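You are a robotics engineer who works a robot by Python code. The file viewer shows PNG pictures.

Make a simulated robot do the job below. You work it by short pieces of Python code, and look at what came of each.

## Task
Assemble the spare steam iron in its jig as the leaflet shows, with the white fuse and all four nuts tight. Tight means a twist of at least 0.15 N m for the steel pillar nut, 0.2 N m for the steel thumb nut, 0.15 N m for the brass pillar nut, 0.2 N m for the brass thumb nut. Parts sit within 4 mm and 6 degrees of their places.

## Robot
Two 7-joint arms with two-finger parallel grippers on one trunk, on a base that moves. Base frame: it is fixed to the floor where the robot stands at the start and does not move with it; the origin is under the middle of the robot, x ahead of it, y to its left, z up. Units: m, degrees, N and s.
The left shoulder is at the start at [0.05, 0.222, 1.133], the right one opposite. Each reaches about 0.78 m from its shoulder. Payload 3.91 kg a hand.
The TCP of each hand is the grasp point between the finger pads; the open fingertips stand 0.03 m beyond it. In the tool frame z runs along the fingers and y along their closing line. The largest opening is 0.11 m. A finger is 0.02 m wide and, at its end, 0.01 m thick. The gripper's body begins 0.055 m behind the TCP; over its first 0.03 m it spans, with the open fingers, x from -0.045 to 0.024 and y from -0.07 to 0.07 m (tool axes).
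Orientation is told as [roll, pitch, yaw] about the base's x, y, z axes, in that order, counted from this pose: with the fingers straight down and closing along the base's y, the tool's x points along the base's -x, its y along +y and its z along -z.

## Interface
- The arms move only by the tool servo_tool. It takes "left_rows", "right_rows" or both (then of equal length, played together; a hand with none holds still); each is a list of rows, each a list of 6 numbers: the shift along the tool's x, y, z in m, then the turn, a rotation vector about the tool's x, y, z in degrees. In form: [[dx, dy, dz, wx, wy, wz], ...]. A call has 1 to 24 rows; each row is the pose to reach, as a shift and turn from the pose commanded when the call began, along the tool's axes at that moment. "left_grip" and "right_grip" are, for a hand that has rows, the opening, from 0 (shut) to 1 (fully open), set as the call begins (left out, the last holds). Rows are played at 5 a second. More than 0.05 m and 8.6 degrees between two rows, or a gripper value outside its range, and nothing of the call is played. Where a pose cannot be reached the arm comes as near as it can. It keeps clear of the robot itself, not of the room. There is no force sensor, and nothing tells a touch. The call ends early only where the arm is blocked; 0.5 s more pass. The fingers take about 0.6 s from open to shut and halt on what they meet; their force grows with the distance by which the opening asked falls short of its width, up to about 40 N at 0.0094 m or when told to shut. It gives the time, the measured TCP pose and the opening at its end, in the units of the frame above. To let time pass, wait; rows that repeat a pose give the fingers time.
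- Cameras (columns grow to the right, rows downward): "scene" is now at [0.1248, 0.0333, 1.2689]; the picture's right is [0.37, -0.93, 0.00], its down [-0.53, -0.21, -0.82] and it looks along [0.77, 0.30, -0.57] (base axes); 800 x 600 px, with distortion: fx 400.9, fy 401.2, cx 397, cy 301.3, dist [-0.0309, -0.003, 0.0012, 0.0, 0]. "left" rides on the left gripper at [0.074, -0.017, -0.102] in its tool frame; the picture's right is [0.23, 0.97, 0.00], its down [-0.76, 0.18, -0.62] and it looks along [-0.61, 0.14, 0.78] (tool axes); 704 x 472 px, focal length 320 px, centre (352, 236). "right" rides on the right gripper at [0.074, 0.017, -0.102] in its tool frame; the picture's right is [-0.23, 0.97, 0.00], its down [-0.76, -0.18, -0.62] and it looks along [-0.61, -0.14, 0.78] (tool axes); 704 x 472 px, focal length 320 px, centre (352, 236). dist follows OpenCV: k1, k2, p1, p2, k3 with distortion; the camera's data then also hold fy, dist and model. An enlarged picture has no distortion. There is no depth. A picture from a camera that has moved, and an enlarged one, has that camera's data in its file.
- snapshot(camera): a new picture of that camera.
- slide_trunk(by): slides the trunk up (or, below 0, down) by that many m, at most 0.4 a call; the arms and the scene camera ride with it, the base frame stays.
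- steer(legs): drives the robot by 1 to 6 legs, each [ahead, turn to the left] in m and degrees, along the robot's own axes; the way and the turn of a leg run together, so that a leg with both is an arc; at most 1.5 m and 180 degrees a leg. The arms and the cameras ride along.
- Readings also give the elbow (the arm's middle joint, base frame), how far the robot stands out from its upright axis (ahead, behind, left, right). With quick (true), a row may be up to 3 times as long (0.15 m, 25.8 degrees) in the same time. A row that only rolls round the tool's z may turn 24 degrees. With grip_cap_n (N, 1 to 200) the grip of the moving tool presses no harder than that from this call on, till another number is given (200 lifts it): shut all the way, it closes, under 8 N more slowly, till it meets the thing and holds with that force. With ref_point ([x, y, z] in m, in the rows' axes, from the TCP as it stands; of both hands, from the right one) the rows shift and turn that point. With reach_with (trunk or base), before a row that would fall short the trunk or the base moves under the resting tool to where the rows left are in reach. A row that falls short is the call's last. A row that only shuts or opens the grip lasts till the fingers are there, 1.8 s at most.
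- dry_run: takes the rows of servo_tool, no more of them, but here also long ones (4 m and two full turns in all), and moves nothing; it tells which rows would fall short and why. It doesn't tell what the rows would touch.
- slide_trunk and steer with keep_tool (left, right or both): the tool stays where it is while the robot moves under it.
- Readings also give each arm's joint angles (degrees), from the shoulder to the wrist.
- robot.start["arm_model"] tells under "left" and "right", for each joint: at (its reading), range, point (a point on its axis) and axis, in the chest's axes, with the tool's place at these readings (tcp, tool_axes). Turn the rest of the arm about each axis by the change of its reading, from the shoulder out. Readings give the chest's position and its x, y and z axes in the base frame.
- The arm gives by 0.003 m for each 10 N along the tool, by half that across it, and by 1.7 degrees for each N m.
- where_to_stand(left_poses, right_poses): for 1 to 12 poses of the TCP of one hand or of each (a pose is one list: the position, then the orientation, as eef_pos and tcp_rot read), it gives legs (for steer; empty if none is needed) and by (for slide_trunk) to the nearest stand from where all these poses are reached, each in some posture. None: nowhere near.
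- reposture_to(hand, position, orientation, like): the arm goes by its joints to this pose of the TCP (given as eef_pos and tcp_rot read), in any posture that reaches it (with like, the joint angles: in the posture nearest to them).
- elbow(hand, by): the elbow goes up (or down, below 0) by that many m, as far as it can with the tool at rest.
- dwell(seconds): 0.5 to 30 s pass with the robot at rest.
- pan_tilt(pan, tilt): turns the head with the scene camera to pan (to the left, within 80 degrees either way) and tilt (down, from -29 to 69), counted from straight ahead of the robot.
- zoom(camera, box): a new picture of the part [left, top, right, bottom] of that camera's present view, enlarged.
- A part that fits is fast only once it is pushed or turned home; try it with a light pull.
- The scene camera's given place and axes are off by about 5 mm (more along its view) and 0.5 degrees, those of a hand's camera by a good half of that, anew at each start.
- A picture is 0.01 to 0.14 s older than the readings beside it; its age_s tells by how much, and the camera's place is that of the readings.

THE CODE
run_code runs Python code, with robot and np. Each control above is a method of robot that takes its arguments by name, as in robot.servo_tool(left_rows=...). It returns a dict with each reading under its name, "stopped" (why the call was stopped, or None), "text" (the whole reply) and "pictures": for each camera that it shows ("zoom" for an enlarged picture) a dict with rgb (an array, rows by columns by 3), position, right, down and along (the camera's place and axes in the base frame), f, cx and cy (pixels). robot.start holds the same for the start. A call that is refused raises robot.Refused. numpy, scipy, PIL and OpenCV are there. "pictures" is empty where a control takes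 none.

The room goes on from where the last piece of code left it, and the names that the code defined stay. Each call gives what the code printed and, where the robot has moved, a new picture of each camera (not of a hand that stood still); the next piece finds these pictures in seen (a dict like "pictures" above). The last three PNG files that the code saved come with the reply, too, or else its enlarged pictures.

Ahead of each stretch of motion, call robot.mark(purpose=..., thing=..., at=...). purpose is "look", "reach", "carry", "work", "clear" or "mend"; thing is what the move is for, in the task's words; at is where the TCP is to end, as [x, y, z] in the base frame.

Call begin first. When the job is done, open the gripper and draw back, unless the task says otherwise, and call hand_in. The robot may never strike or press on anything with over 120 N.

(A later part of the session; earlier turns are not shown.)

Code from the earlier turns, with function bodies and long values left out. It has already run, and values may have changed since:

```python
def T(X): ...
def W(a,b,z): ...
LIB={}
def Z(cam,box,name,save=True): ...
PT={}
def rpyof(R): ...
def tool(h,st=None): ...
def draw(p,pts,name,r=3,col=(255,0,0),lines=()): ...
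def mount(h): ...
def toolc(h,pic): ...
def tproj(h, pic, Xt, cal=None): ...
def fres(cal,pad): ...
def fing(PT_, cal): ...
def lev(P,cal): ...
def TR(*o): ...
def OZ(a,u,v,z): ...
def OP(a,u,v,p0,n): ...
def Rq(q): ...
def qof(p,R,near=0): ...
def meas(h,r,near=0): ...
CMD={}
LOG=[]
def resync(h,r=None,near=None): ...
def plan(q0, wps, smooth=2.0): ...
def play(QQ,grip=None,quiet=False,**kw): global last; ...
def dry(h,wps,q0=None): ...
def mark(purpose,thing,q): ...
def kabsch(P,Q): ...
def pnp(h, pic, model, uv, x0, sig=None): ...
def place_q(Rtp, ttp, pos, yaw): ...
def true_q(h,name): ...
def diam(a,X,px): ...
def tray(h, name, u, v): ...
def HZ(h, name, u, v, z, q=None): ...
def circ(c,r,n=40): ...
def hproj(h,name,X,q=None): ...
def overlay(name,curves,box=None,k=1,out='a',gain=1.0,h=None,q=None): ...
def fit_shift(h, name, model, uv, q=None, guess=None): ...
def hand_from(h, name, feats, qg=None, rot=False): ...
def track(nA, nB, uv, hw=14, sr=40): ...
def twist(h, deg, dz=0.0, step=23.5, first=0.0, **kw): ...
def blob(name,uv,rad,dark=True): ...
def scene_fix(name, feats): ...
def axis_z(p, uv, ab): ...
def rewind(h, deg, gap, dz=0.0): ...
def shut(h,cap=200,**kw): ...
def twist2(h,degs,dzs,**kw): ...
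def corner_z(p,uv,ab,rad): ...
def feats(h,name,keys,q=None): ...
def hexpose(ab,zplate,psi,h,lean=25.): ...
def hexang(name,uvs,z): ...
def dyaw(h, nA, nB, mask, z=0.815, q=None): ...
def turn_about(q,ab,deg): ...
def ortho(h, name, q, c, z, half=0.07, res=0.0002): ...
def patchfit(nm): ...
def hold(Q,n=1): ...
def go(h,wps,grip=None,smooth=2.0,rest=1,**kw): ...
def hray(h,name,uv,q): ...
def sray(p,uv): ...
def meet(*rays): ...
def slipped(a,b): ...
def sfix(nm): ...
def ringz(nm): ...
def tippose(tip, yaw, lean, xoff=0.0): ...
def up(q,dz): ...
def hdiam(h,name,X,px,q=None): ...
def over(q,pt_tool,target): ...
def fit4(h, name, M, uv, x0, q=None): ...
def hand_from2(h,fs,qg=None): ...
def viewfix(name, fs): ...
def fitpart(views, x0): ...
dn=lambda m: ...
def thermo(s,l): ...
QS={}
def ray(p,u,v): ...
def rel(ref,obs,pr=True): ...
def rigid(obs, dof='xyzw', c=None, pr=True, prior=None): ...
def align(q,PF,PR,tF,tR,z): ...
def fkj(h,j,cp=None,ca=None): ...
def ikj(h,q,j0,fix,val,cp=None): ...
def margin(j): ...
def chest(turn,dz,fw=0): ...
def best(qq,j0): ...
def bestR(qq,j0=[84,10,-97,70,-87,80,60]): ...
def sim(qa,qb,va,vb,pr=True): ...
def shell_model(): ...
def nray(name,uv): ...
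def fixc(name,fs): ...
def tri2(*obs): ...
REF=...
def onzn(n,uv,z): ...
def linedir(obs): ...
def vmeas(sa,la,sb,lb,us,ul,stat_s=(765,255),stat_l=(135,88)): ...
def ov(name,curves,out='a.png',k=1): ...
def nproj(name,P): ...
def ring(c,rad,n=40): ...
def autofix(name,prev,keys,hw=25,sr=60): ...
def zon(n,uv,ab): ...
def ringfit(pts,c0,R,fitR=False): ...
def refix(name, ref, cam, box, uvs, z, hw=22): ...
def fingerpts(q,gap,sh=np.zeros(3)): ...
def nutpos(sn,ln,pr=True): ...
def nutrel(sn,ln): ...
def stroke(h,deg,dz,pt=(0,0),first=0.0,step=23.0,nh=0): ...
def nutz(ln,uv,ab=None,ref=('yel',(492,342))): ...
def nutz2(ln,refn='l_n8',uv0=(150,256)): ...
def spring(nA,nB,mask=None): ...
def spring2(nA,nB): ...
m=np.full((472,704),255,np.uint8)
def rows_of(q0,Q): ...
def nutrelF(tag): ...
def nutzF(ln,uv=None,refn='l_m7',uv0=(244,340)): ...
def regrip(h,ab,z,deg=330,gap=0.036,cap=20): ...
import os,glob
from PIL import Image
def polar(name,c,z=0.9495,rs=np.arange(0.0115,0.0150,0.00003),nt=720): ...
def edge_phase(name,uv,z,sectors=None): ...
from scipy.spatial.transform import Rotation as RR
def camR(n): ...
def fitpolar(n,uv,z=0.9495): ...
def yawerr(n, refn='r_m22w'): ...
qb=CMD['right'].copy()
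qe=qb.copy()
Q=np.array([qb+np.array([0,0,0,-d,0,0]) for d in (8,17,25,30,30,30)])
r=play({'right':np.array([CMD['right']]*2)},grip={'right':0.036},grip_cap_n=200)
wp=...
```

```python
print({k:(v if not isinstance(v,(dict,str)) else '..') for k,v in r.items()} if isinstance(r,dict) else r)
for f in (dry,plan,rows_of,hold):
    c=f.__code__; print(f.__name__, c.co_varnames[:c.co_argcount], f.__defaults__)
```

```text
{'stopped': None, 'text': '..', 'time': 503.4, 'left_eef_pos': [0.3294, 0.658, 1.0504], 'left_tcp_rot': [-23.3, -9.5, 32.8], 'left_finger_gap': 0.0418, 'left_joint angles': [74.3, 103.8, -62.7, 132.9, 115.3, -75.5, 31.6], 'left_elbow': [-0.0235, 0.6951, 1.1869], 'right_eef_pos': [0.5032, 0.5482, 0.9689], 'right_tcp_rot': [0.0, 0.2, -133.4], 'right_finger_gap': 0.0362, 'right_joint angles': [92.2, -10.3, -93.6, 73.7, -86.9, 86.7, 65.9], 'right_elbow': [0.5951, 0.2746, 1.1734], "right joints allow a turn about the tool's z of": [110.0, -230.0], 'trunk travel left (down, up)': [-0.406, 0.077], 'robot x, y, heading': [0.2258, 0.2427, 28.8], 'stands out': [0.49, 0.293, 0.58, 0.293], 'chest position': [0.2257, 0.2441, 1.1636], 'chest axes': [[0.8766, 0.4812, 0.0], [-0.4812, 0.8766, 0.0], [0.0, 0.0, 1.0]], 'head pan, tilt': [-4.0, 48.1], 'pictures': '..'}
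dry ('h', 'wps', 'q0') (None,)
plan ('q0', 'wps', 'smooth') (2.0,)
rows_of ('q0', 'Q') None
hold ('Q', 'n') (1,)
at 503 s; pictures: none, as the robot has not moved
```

```python
import types
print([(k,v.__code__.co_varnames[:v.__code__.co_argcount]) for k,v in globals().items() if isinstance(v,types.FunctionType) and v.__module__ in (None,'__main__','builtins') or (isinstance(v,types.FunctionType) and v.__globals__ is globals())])
am_=robot.start['arm_model']['right']
print(am_)
```

```text
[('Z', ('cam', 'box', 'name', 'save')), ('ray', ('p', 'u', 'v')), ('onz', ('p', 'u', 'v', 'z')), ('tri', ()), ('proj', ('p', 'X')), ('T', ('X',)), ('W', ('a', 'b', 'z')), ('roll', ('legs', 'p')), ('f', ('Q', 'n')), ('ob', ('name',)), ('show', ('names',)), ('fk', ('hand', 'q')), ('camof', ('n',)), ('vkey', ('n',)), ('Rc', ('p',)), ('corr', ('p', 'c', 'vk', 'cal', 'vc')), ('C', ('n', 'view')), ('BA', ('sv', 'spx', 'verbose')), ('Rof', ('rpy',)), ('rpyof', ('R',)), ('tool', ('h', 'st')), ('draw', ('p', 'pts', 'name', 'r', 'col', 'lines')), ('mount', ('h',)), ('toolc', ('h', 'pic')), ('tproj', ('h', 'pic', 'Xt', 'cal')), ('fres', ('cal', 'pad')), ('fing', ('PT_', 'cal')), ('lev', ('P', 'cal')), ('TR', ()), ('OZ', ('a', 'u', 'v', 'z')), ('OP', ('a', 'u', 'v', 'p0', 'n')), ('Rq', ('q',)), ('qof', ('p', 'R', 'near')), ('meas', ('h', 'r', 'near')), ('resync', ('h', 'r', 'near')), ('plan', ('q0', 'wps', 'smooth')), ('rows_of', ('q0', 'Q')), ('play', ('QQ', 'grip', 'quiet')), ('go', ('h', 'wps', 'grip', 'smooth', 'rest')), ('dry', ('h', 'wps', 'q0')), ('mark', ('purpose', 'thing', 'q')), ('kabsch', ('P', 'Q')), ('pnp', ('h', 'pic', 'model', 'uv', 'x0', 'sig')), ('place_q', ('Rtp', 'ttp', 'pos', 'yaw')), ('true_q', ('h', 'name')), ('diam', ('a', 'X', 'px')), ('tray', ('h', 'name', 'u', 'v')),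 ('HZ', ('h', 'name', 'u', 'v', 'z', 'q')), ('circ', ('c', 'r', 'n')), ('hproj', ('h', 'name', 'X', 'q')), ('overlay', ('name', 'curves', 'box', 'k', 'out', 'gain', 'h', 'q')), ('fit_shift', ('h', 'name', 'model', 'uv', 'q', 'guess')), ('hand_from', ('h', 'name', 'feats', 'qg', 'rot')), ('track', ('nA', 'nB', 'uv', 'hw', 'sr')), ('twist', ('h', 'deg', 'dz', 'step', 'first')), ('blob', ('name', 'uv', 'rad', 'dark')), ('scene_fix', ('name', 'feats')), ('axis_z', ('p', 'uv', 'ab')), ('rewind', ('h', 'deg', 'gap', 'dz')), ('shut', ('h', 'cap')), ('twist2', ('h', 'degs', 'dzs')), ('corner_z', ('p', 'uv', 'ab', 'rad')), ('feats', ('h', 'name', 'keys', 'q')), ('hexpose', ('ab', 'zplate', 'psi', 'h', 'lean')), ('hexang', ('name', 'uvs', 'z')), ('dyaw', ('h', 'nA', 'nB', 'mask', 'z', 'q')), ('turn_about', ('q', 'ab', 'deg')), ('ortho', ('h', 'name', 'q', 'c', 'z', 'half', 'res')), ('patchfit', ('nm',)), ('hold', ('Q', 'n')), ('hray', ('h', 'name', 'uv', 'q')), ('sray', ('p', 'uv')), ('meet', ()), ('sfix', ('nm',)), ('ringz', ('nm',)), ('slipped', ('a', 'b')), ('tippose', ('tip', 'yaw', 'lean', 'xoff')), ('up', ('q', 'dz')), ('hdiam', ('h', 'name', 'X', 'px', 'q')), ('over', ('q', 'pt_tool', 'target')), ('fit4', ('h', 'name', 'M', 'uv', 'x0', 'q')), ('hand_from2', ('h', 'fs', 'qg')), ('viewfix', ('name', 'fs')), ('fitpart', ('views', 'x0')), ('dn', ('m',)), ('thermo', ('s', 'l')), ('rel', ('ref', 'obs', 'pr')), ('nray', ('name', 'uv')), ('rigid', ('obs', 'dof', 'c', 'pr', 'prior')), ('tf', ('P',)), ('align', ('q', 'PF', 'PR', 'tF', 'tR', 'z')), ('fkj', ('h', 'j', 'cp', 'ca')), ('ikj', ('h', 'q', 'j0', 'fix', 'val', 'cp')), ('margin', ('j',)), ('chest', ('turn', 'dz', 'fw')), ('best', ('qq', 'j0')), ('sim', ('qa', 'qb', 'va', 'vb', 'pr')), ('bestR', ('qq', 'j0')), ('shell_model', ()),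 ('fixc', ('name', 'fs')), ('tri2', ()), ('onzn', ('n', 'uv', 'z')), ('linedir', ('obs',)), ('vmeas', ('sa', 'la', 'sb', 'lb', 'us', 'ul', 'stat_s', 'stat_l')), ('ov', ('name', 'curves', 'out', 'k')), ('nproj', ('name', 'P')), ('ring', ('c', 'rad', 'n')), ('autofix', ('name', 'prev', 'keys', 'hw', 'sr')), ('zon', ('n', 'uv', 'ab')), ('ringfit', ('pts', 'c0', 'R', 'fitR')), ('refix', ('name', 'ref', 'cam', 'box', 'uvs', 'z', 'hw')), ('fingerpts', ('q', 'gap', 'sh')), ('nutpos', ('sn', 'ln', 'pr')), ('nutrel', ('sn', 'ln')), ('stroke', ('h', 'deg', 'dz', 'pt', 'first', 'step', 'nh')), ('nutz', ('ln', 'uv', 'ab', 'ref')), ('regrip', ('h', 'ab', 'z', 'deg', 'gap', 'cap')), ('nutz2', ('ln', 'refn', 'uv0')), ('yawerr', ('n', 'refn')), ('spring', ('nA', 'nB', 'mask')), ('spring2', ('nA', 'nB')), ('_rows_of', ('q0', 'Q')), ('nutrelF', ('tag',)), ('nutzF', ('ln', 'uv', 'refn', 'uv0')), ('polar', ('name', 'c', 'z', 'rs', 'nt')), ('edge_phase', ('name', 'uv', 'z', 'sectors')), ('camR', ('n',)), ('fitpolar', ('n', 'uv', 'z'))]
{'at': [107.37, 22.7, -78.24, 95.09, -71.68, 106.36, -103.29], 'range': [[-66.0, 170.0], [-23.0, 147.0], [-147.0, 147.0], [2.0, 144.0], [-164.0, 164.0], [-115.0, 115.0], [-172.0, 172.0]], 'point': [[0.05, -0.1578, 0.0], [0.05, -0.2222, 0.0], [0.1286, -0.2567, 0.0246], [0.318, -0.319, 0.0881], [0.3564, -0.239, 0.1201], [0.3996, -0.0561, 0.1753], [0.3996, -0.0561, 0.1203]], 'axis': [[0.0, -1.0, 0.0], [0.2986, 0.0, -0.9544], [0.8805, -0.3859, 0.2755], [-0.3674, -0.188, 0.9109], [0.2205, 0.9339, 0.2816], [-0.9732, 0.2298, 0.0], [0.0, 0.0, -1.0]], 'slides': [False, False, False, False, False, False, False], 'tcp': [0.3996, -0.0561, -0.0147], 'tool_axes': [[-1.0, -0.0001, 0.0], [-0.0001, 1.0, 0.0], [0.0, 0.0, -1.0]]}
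at 503 s; pictures: none, as the robot has not moved
```

```python
sh=np.array([0.2257,0.2441,1.1636])+0.05*np.array([0.8766,0.4812,0])-0.2222*np.array([-0.4812,0.8766,0])
print('shoulder table',T(sh))
def wd(q):
    R=Rq(np.array(q,float)); p=W(*q[:3]); 
    Rm=R if isinstance(R,np.ndarray) else R.as_matrix()
    w=p-0.19*Rm[:,2]; return np.linalg.norm(w-sh)
for q in ([0.109,0.1728,0.8648,20,0,0],[0.0698,0.1206,0.846,-90,0,0],[0.0698,0.1206,0.872,-90,0,0],[0.072,0.135,0.895,-90,0,0],[0.1,0.25,0.93,-90,0,0],[0.1395,0.12,0.846,-90,0,0],[0.1358,0.6657,0.97,-90,0,0],[0.1358,0.6657,1.01,-90,0,0]):
    print(q,round(wd(q),3))
wpA=[([0.1345,0.6367,0.995,-146,0,0],0.015),([0.145,0.46,0.995,-125,0,0],0.045),([0.14,0.30,0.90,-105,0,0],0.045),([0.078,0.135,0.872,-90,0,0],0.045),([0.0698,0.1206,0.866,-90,0,0],0.015)]
dry('right',wpA)
dry('right',wpA+[([0.0698,0.1206,0.846,-90,0,0],0.015)])
```

```text
shoulder table [-0.1233  0.2162  1.1636]
[0.109, 0.1728, 0.8648, 20, 0, 0] 0.26
[0.0698, 0.1206, 0.846, -90, 0, 0] 0.25
[0.0698, 0.1206, 0.872, -90, 0, 0] 0.238
[0.072, 0.135, 0.895, -90, 0, 0] 0.226
[0.1, 0.25, 0.93, -90, 0, 0] 0.23
[0.1395, 0.12, 0.846, -90, 0, 0] 0.308
[0.1358, 0.6657, 0.97, -90, 0, 0] 0.519
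[0.1358, 0.6657, 1.01, -90, 0, 0] 0.52
17 rows; every row is in reach
19 rows; every row is in reach
at 503 s; pictures: scene
```

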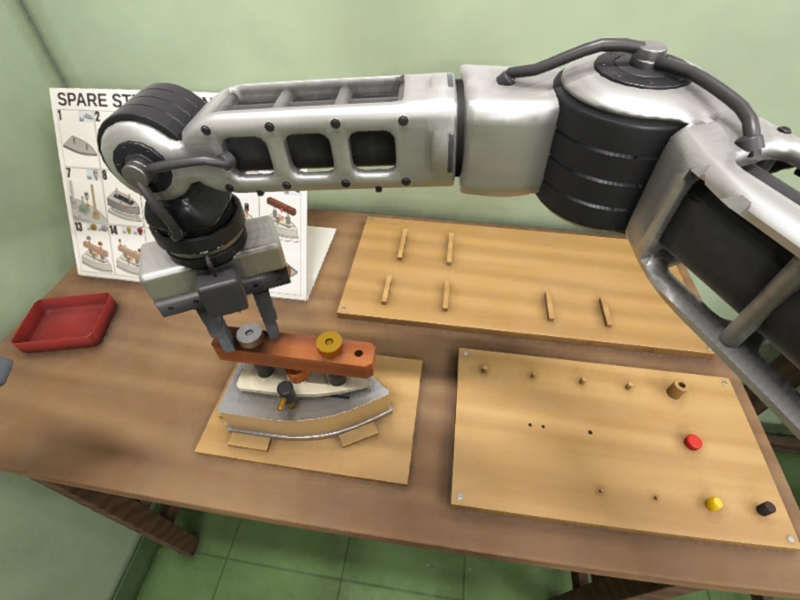

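```python
dry('right',wpA+[([0.0698,0.1206,0.846,-90,0,0],0.04),([0.0698,0.1206,0.872,-90,0,0],0.04),([0.14,0.26,0.90,-90,0,0],0.049),([0.145,0.44,1.005,-90,0,0],0.049),([0.1358,0.6657,1.005,-90,0,0],0.049),([0.1358,0.6657,0.96,-90,0,0],0.049)])
wpA[-1]=([0.0702,0.1222,0.866,-90,0,0],0.015)
mark('reach','yellow button',np.array([0.0702,0.1222,0.846,-90,0,0]))
go('right',wpA,grip=0.036,rest=2)
Z('right',[270,100,430,260],'r_y1'); QS['r_y1']=CMD['right'].copy()
Z('scene',[660,440,790,540],'s_y1')
```

```text
32 rows; every row is in reach
t=507.3 right cmd [  0.0702   0.1222   0.866  -90.       0.       0.    ] err mm [-0.9 -2.5  0.8] deg [-0.1 -0.1  0.2] gap 0.0362 j [77.7, 102.0, -107.7, 139.8, -112.1, 69.3, -36.4]
at 507 s; pictures: scene, right, r_y1.png, s_y1.png
```

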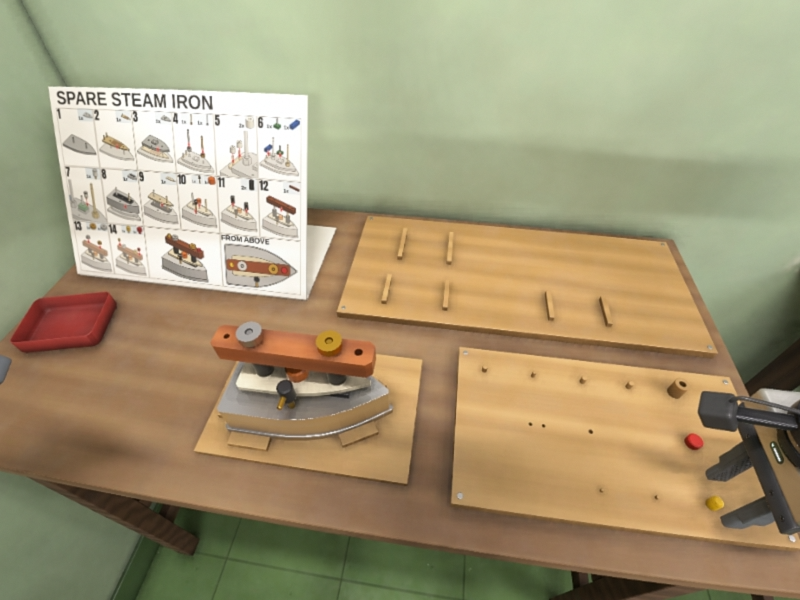

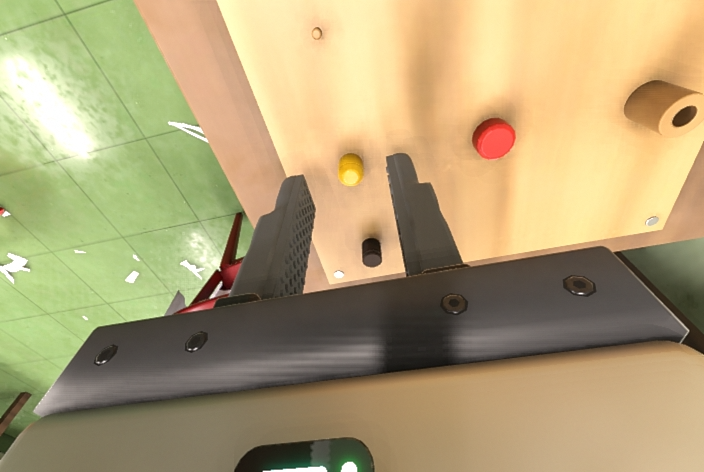

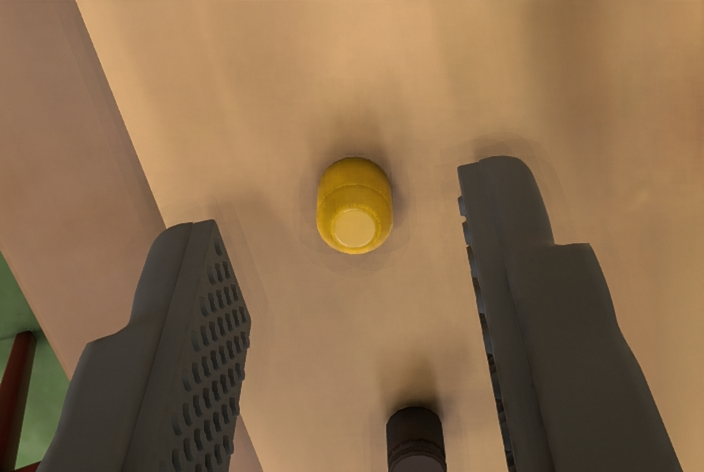

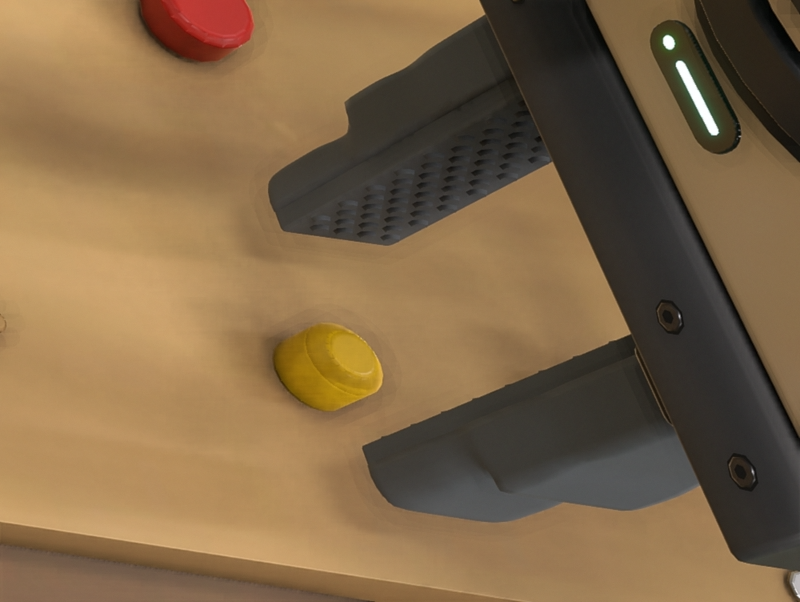

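```python
print('HZ',HZ('right','r_y1',353,227,0.8285),'onzn',onzn('r_y1',(353,227),0.8285), 'scene',onzn('s_y1',(350,351),0.8285))
print(tri2(('r_y1',(353,227)),('s_y1',(350,351))))
print('diam',hdiam('right','r_y1',np.array([0.070,0.1206,0.825]),76))
Z('scene',[205,310,385,445],'s_y2'); Z('left',[80,25,300,190],'l_y2')
Z('scene',[208,315,268,360],'s_y2r',save=False); Z('left',[185,115,260,170],'l_y2r',save=False)
Image.fromarray(np.hstack([LIB['s_y2r']['rgb'][:472],LIB['l_y2r']['rgb']])).save('a.png')
```

```text
HZ [0.071  0.1219 0.8285] onzn [0.071  0.1219 0.8285] scene [0.0705 0.1201 0.8285]
(array([0.0707, 0.121 , 0.8284]), 0.0008)
diam 0.012730609547319147
at 507 s; pictures: s_y2.png, l_y2.png, a.png
```

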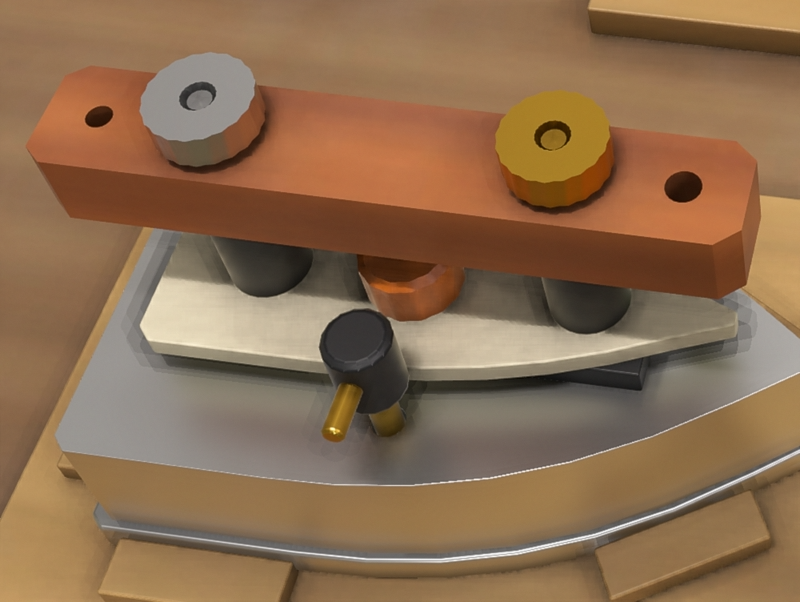

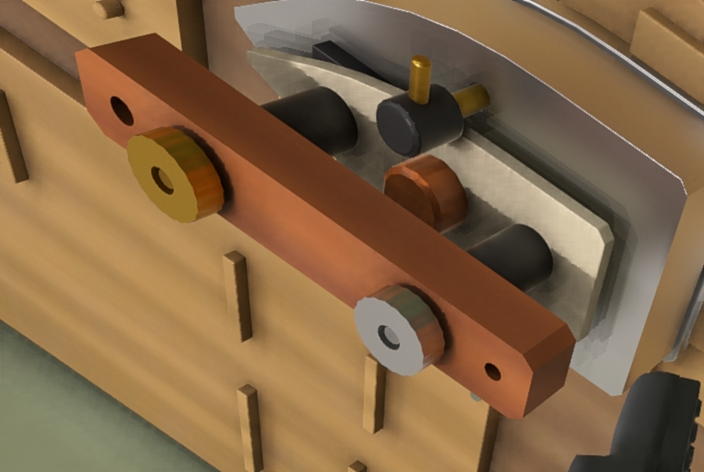

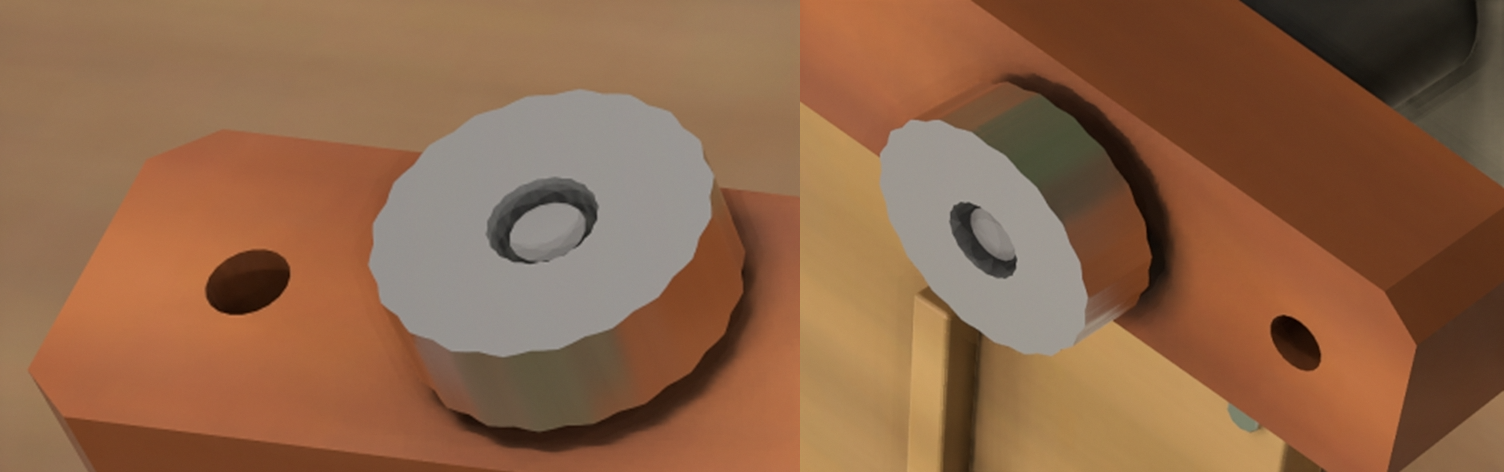

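```python
qg=np.array([0.0710,0.1220,0.8455,-90,0,0])
mark('reach','yellow button',qg)
go('right',[(qg,0.010)],grip=0.028,rest=1)
shut('right',30)
Z('right',[290,130,410,240],'r_y3'); QS['r_y3']=CMD['right'].copy()
Z('scene',[680,470,760,530],'s_y3')
```

```text
t=508.6 right cmd [  0.071    0.122    0.8455 -90.       0.       0.    ] err mm [-0.5 -0.5  0.8] deg [-0.1 -0.1  0.2] gap 0.0283 j [75.4, 99.4, -110.2, 137.7, -115.7, 65.7, -34.3]
t=509.7 right cmd [  0.071    0.122    0.8455 -90.       0.       0.    ] err mm [-0.6 -0.5  0.9] deg [-0.1 -0.1  0.2] gap 0.0116 j [75.4, 99.4, -110.2, 137.7, -115.7, 65.7, -34.3]
at 510 s; pictures: scene, right, r_y3.png, s_y3.png
```

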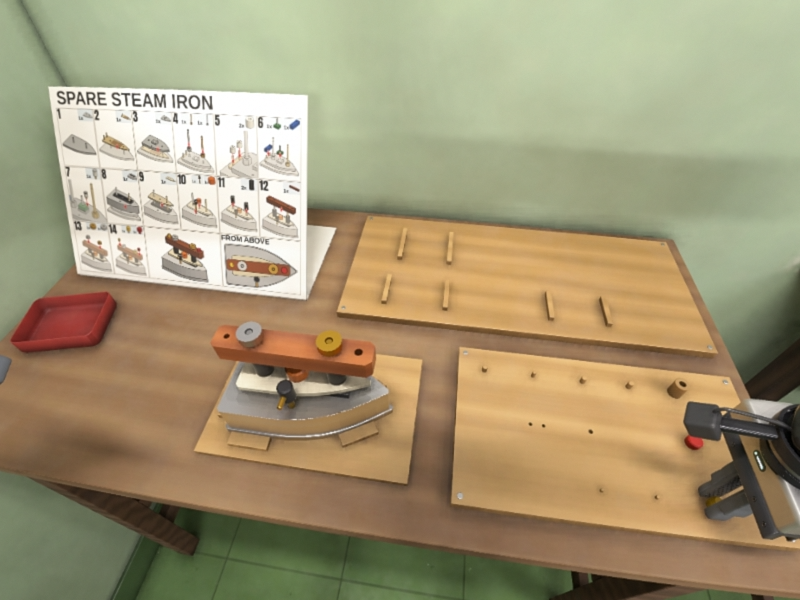

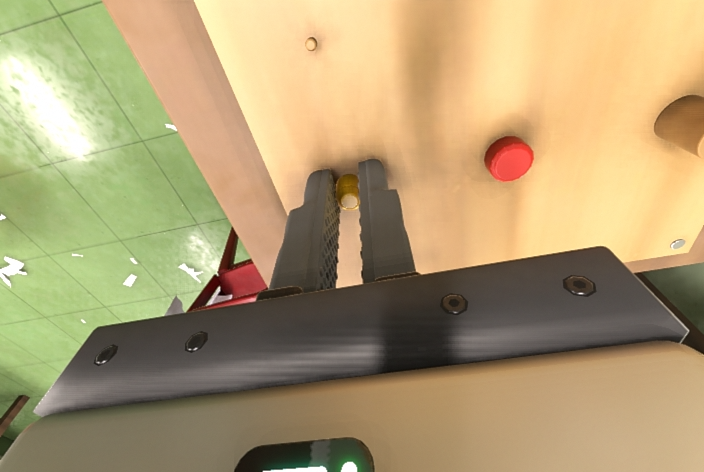

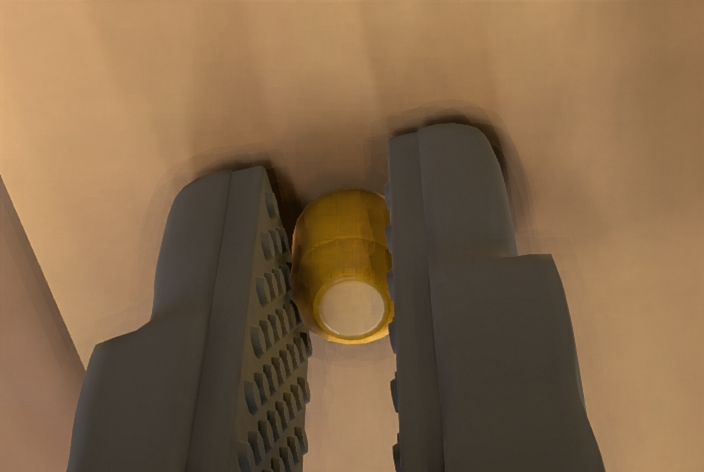

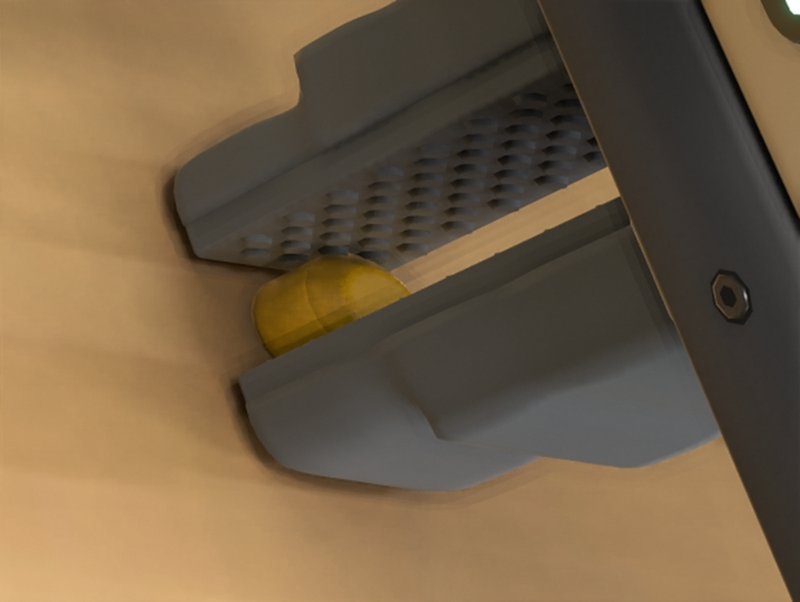

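```python
top=HZ('right','r_y3',351,306,0.8285-0.0009); off=np.array(top[:2])-CMD['right'][:2]; print('button top rel. to hand (mm)',off*1000)
yel=np.array(tri2(('s_y2r',(248,282)),('l_y2r',(495,343)))[0]); print('hole raw',yel, tri2(('s_y2r',(547,232)),('l_y2r',(193,235))))
tgt=REF['yel'][:2]-off+np.array([-0.0004,0.0018])
print(tgt)
g=CMD['right'].copy()
wp=[(up(g,0.016),0.008),([0.075,0.130,0.875,-90,0,0],0.02),([0.14,0.26,0.905,-90,0,0],0.045),([0.145,0.44,1.008,-90,0,0],0.045),([tgt[0],tgt[1]-0.004,1.008,-90,0,0],0.04),([tgt[0],tgt[1],0.991,-90,0,0],0.010)]
mark('carry','yellow button',np.array([tgt[0],tgt[1],0.9685,-90,0,0]))
go('right',wp,rest=2)
Z('right',[290,110,410,220],'r_y4'); QS['r_y4']=CMD['right'].copy()
Z('scene',[198,300,268,352],'s_y4'); Z('left',[185,115,275,180],'l_y4')
```

```text
button top rel. to hand (mm) [ 0.2454 -1.7287]
hole raw [0.1353 0.665  0.9362] (array([0.135 , 0.6355, 0.9486]), 0.0007)
[0.1351 0.6692]
t=514.4 right cmd [  0.1351   0.6692   0.991  -90.       0.       0.    ] err mm [ 0.9 -2.1  1.2] deg [-0.3  0.   0. ] gap 0.0116 j [94.0, -17.5, -92.2, 62.3, -85.0, 88.7, 1.8]
at 514 s; pictures: scene, right, r_y4.png, s_y4.png, l_y4.png
```

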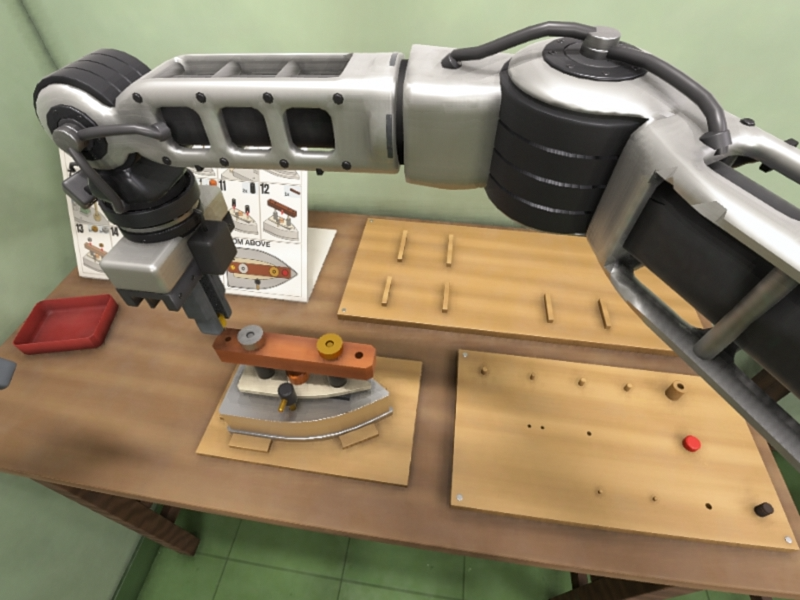

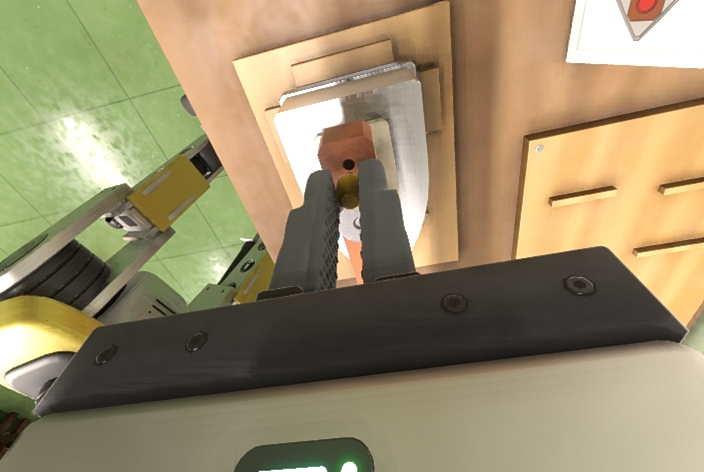

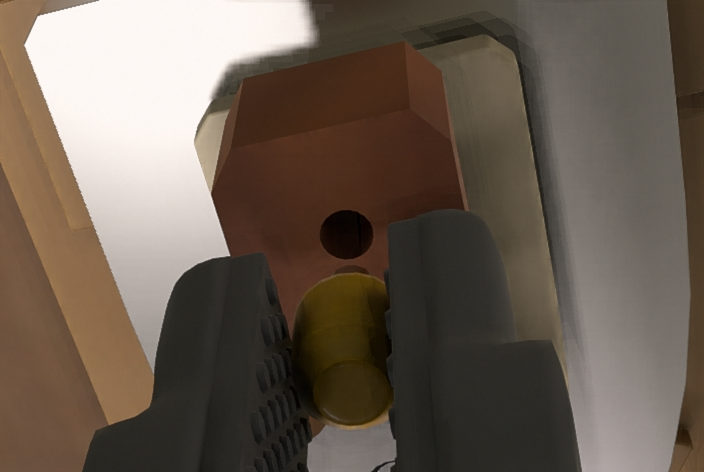

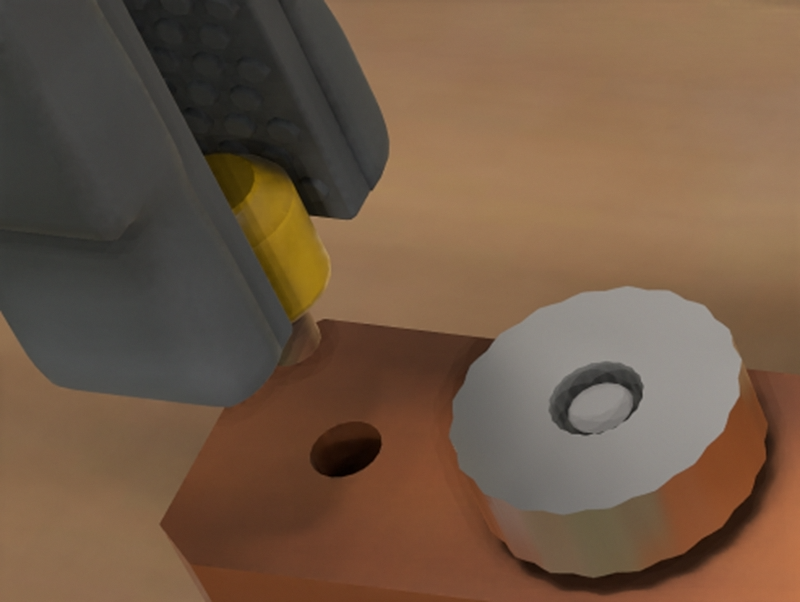

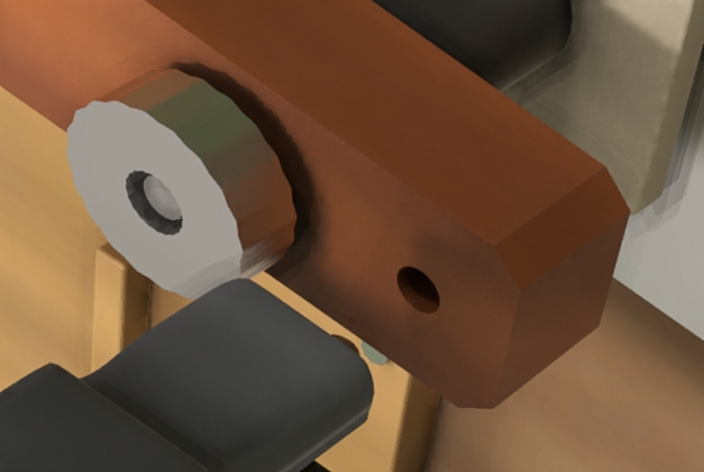

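```python
Z('scene',[212,320,240,346],'s_y5'); Z('right',[330,152,366,182],'r_y5'); QS['r_y5']=CMD['right'].copy(); Z('left',[220,145,250,168],'l_y5')
```

```text
at 514 s; pictures: s_y5.png, r_y5.png, l_y5.png
```

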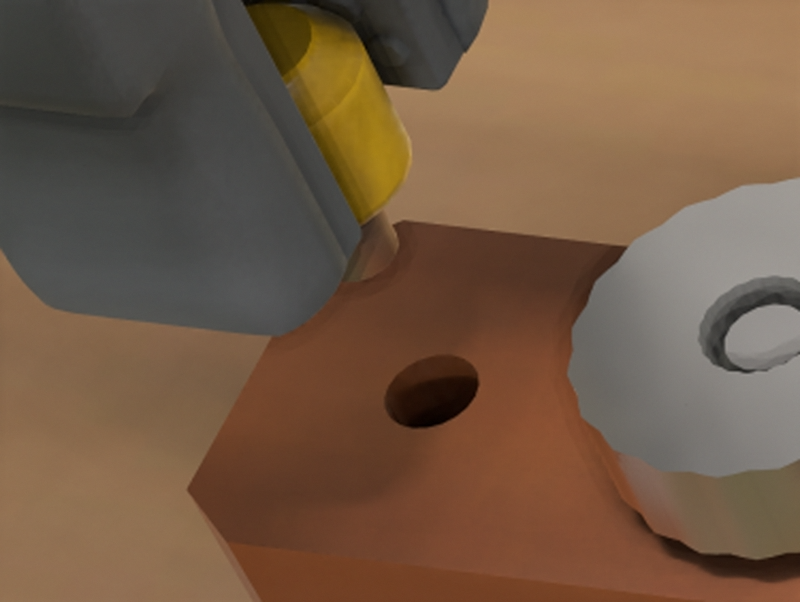

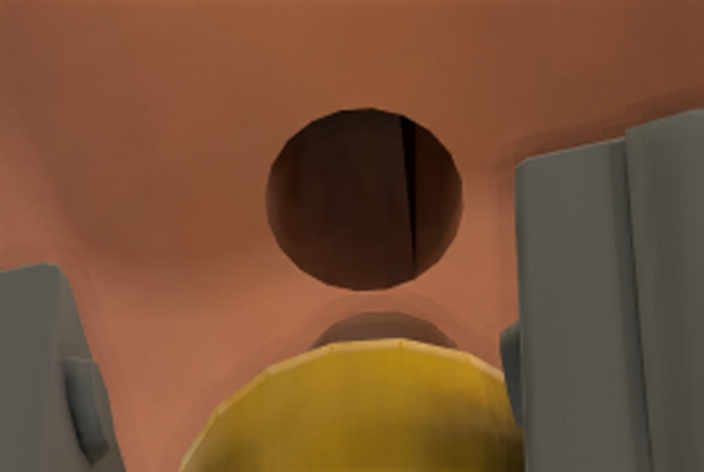

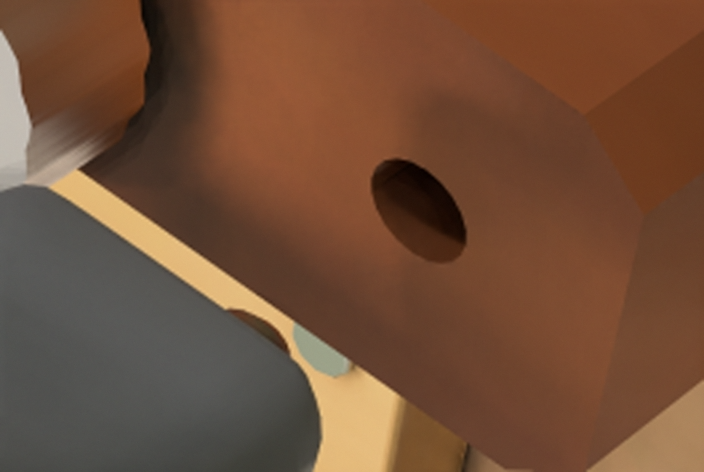

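```python
for n,uv in (('s_y5',(432,391)),('r_y5',(364,198)),('l_y5',(419,210))): fixc(n,[('yel',uv)])
pts={'s_y5':[(399,243),(394,258),(380,273),(362,281),(346,282)],'r_y5':[(314,344),(330,327),(355,314),(383,311),(412,315),(438,329),(456,346)],'l_y5':[(226,310),(240,310),(262,318),(280,334),(289,353)]}
res=ringfit(pts,REF['yel']+np.array([0,0,0.012]),0.0026,True); print(res)
print('hole diam',np.linalg.norm(onzn('r_y5',(266,198),0.9359)-onzn('r_y5',(463,198),0.9359)))
print(REF['yel'])
fixc('r_y4',[('yel',(346,234))]); 
zt=0.8285+(0.9922-0.8464)
print('button top',onzn('r_y4',(351,392),zt),zt)
```

```text
s_y5 shift [0.5 0.5 0.7] res [0.02]
r_y5 shift [ 1.2 -1.2  0.4] res [0.03]
l_y5 shift [-0.2  0.7 -0.6] res [0.02]
rms 0.44 R 3.02 [0.1361 0.6645 0.948 ]
hole diam 0.006651886917090589
[0.1358 0.6657 0.9359]
r_y4 shift [ 1.3 -1.2  0.4] res [0.04]
button top [0.1368 0.6667 0.9743] 0.9742999999999999
at 514 s; pictures: none, as the robot has not moved
```

```python
ptsB={'s_y5':[(411,160),(405,180),(390,205),(375,217),(360,223)],'r_y5':[(215,418),(243,390),(272,364),(315,347),(360,339),(400,338),(456,347),(500,371)]}
cb=ringfit(ptsB,REF['yel']+np.array([0,0,0.023]),0.0064,True); print(cb)
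cb2=ringfit(ptsB,REF['yel']+np.array([0,0,0.023]),0.0064,False); print(cb2)
ptsT={'s_y5':[(250,5),(295,10),(311,30),(305,55),(282,77)],'r_y4':[(314,392),(325,370),(351,361),(378,371),(388,392),(377,414),(351,422),(325,413)]}
ct=ringfit(ptsT,REF['yel']+np.array([0,0,0.038]),0.004,True); print(ct)
for R_ in (0.0025,0.0028,0.003): print(R_,ringfit(pts,REF['yel']+np.array([0,0,0.012]),R_,False))
```

```text
rms 0.07 R 6.25 [0.1368 0.6664 0.96  ]
rms 0.08 R  [0.1368 0.6664 0.9602]
rms 0.12 R 3.78 [0.1368 0.6664 0.9741]
rms 0.47 R  0.0025 [0.1364 0.665  0.9481]
rms 0.45 R  0.0028 [0.1362 0.6647 0.948 ]
rms 0.44 R  0.003 [0.1361 0.6645 0.948 ]
at 514 s; pictures: none, as the robot has not moved
```

```python
c=np.array([0.1368,0.6664,0])
ims=[]
for n in ('s_y5','r_y5','l_y5'):
    ov(n,[ring(c+[0,0,0.9485],0.0027),ring(c+[0,0,0.960],0.00625),ring(REF['yel'],0.0033)],'a.png',1)
    ims.append(np.array(Image.open('a.png').convert('RGB'))[:472,:704])
Image.fromarray(np.hstack(ims)).save('a.png')
```

```text
at 514 s; pictures: none, as the robot has not moved
```

View a.png

```text
The path a.png is not an absolute path, it should start with `/`. Maybe you meant /a.png?
```

```python
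print(os.getcwd()); Image.fromarray(np.hstack(ims)).save('b2.png')
```

```text
/workdir/runs/start0
at 514 s; pictures: none, as the robot has not moved
```

```python
for i,im in enumerate(ims): Image.fromarray(im).save(f'o{i}.png')
```

```text
at 514 s; pictures: o0.png, o1.png, o2.png
```

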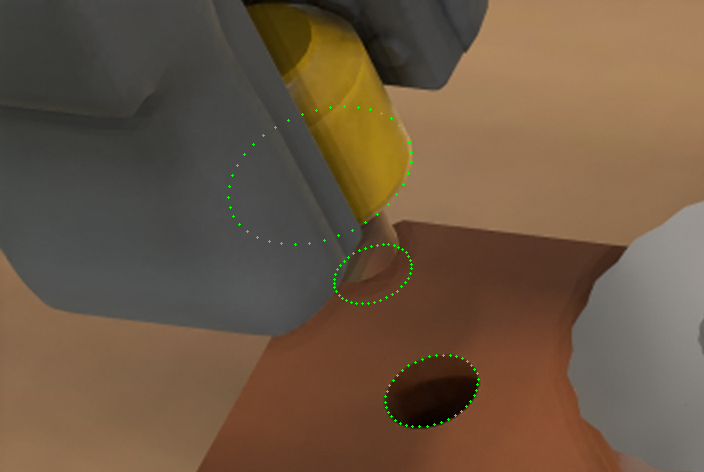

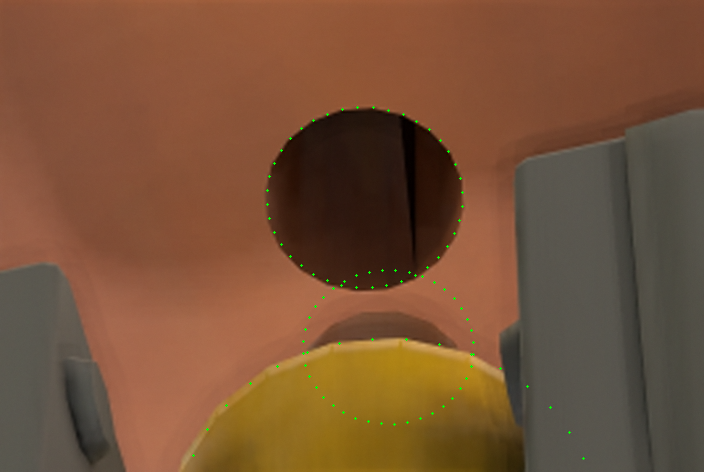

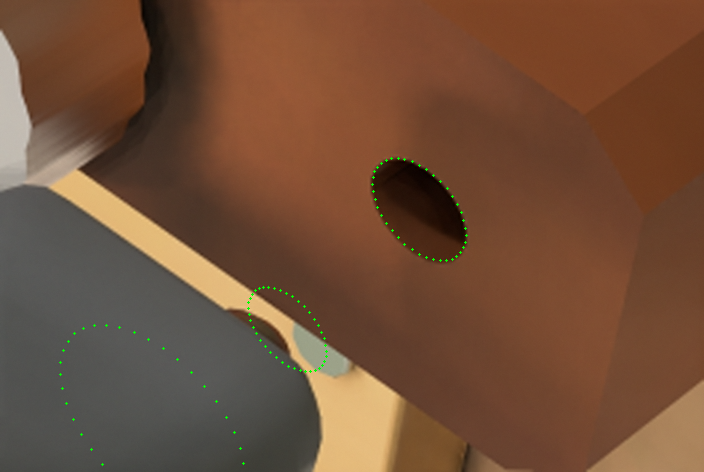

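```python
ctip=ringfit(pts,np.array([0.1368,0.6664,0.9515]),0.0027,True); print(ctip)
q=CMD['right'].copy()
q[0]-=0.0010; q[1]-=0.0007; q[2]-=0.0125
mark('carry','yellow button',up(q,-0.012))
go('right',[(q,0.005)],rest=2)
Z('scene',[212,320,240,346],'s_y6'); Z('right',[330,155,370,215],'r_y6'); QS['r_y6']=CMD['right'].copy(); Z('left',[220,145,250,168],'l_y6')
```

```text
rms 0.04 R 2.71 [0.1367 0.6664 0.9512]
t=515.9 right cmd [  0.1341   0.6685   0.9785 -90.       0.       0.    ] err mm [ 2.1 -1.7  1.1] deg [-0.3  0.   0. ] gap 0.0116 j [92.8, -17.2, -93.2, 62.9, -85.7, 87.6, 2.2]
at 516 s; pictures: scene, right, s_y6.png, r_y6.png, l_y6.png
```

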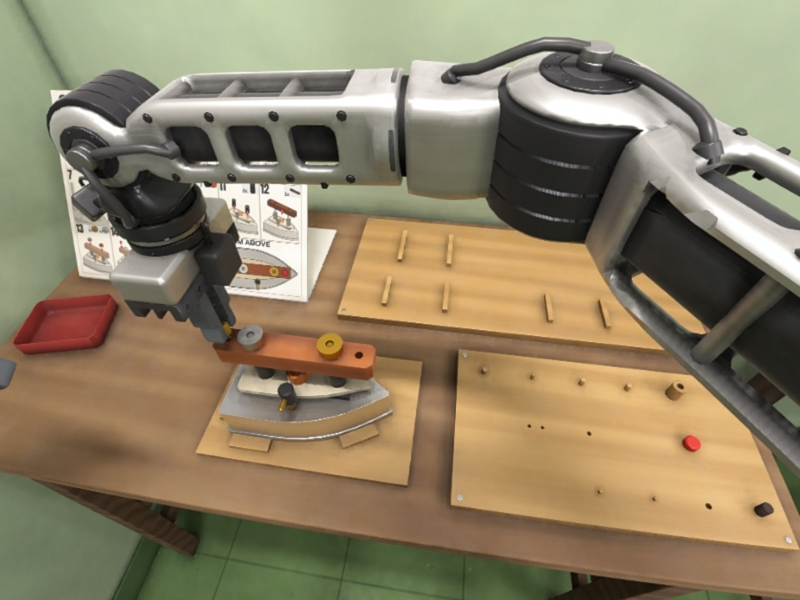

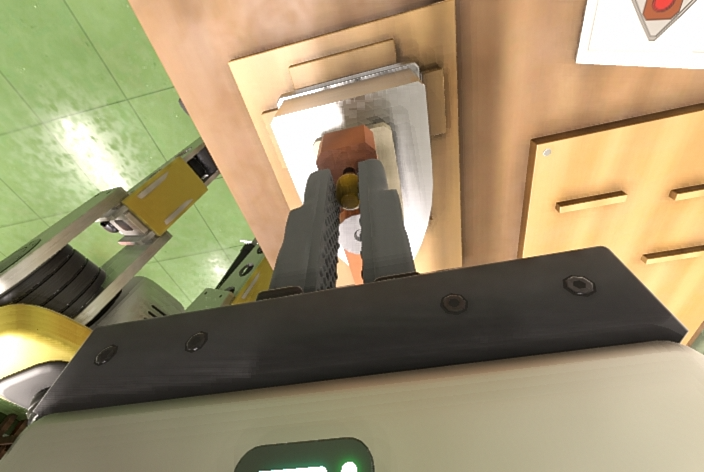

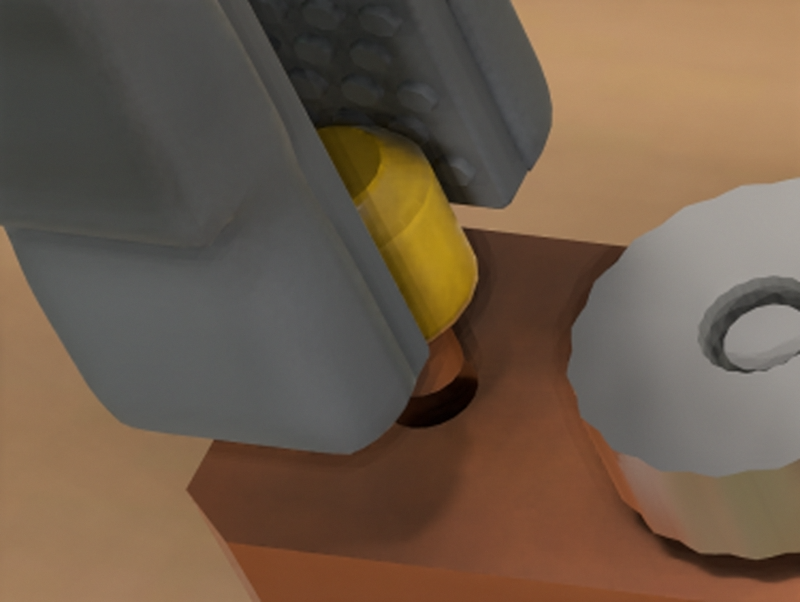

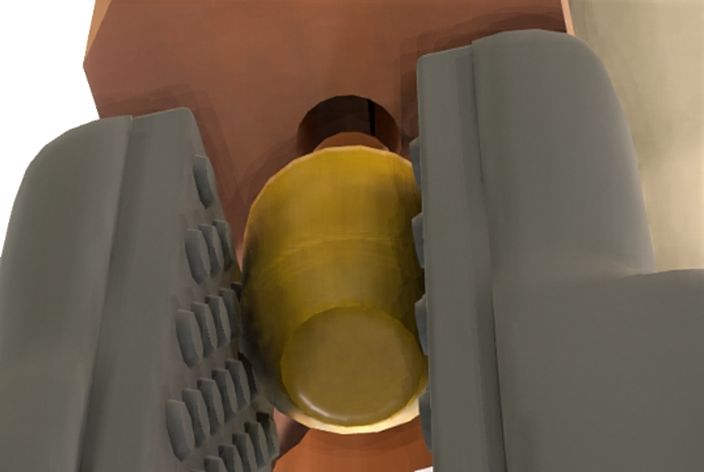

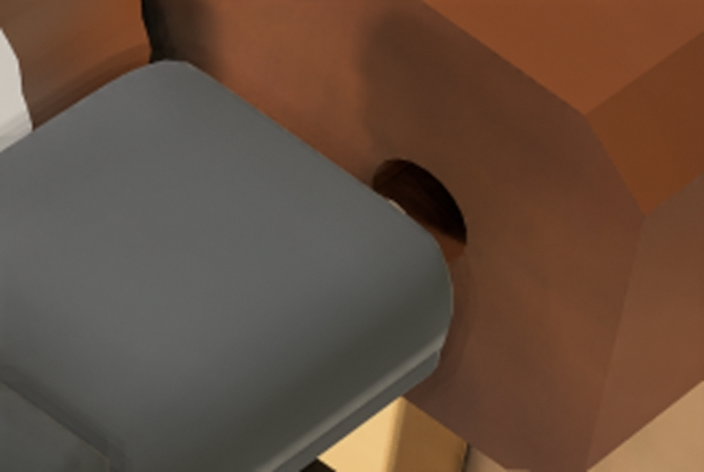

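```python
fixc('s_y6',[('yel',(432,391))]); fixc('r_y6',[('yel',(350,145))])
pts={'s_y6':[(464,358),(459,373),(446,387),(428,395),(413,396)],'r_y6':[(313,151),(325,139),(352,132),(378,139),(390,151)]}
print(ringfit(pts,np.array([0.1365,0.666,0.9387]),0.0027,False))
ptsB={'s_y6':[(478,275),(472,297),(457,320),(442,333),(428,340)],'r_y6':[(262,190),(283,167),(320,149),(360,145),(400,154)]}
print(ringfit(ptsB,np.array([0.1365,0.666,0.9475]),0.00625,False))
print(REF['yel'])
```

```text
s_y6 shift [0.5 0.5 0.7] res [0.02]
r_y6 shift [ 1.4 -1.5  0.6] res [0.04]
rms 0.06 R  [0.1358 0.6653 0.9387]
rms 0.1 R  [0.136  0.6654 0.9474]
[0.1358 0.6657 0.9359]
at 516 s; pictures: none, as the robot has not moved
```

```python
q=CMD['right'].copy(); q[1]+=0.0002; q[2]-=0.007
mark('carry','yellow button',up(q,-0.005))
go('right',[(q,0.0025)],rest=2)
Z('scene',[212,320,240,346],'s_y7'); Z('right',[330,155,370,215],'r_y7'); QS['r_y7']=CMD['right'].copy()
```

```text
t=517.4 right cmd [  0.1341   0.6687   0.9715 -90.       0.       0.    ] err mm [ 0.8 -1.8  1.6] deg [-0.3  0.   0. ] gap 0.0116 j [92.1, -17.4, -93.8, 62.9, -86.2, 86.9, 2.3]
at 517 s; pictures: scene, right, s_y7.png, r_y7.png
```

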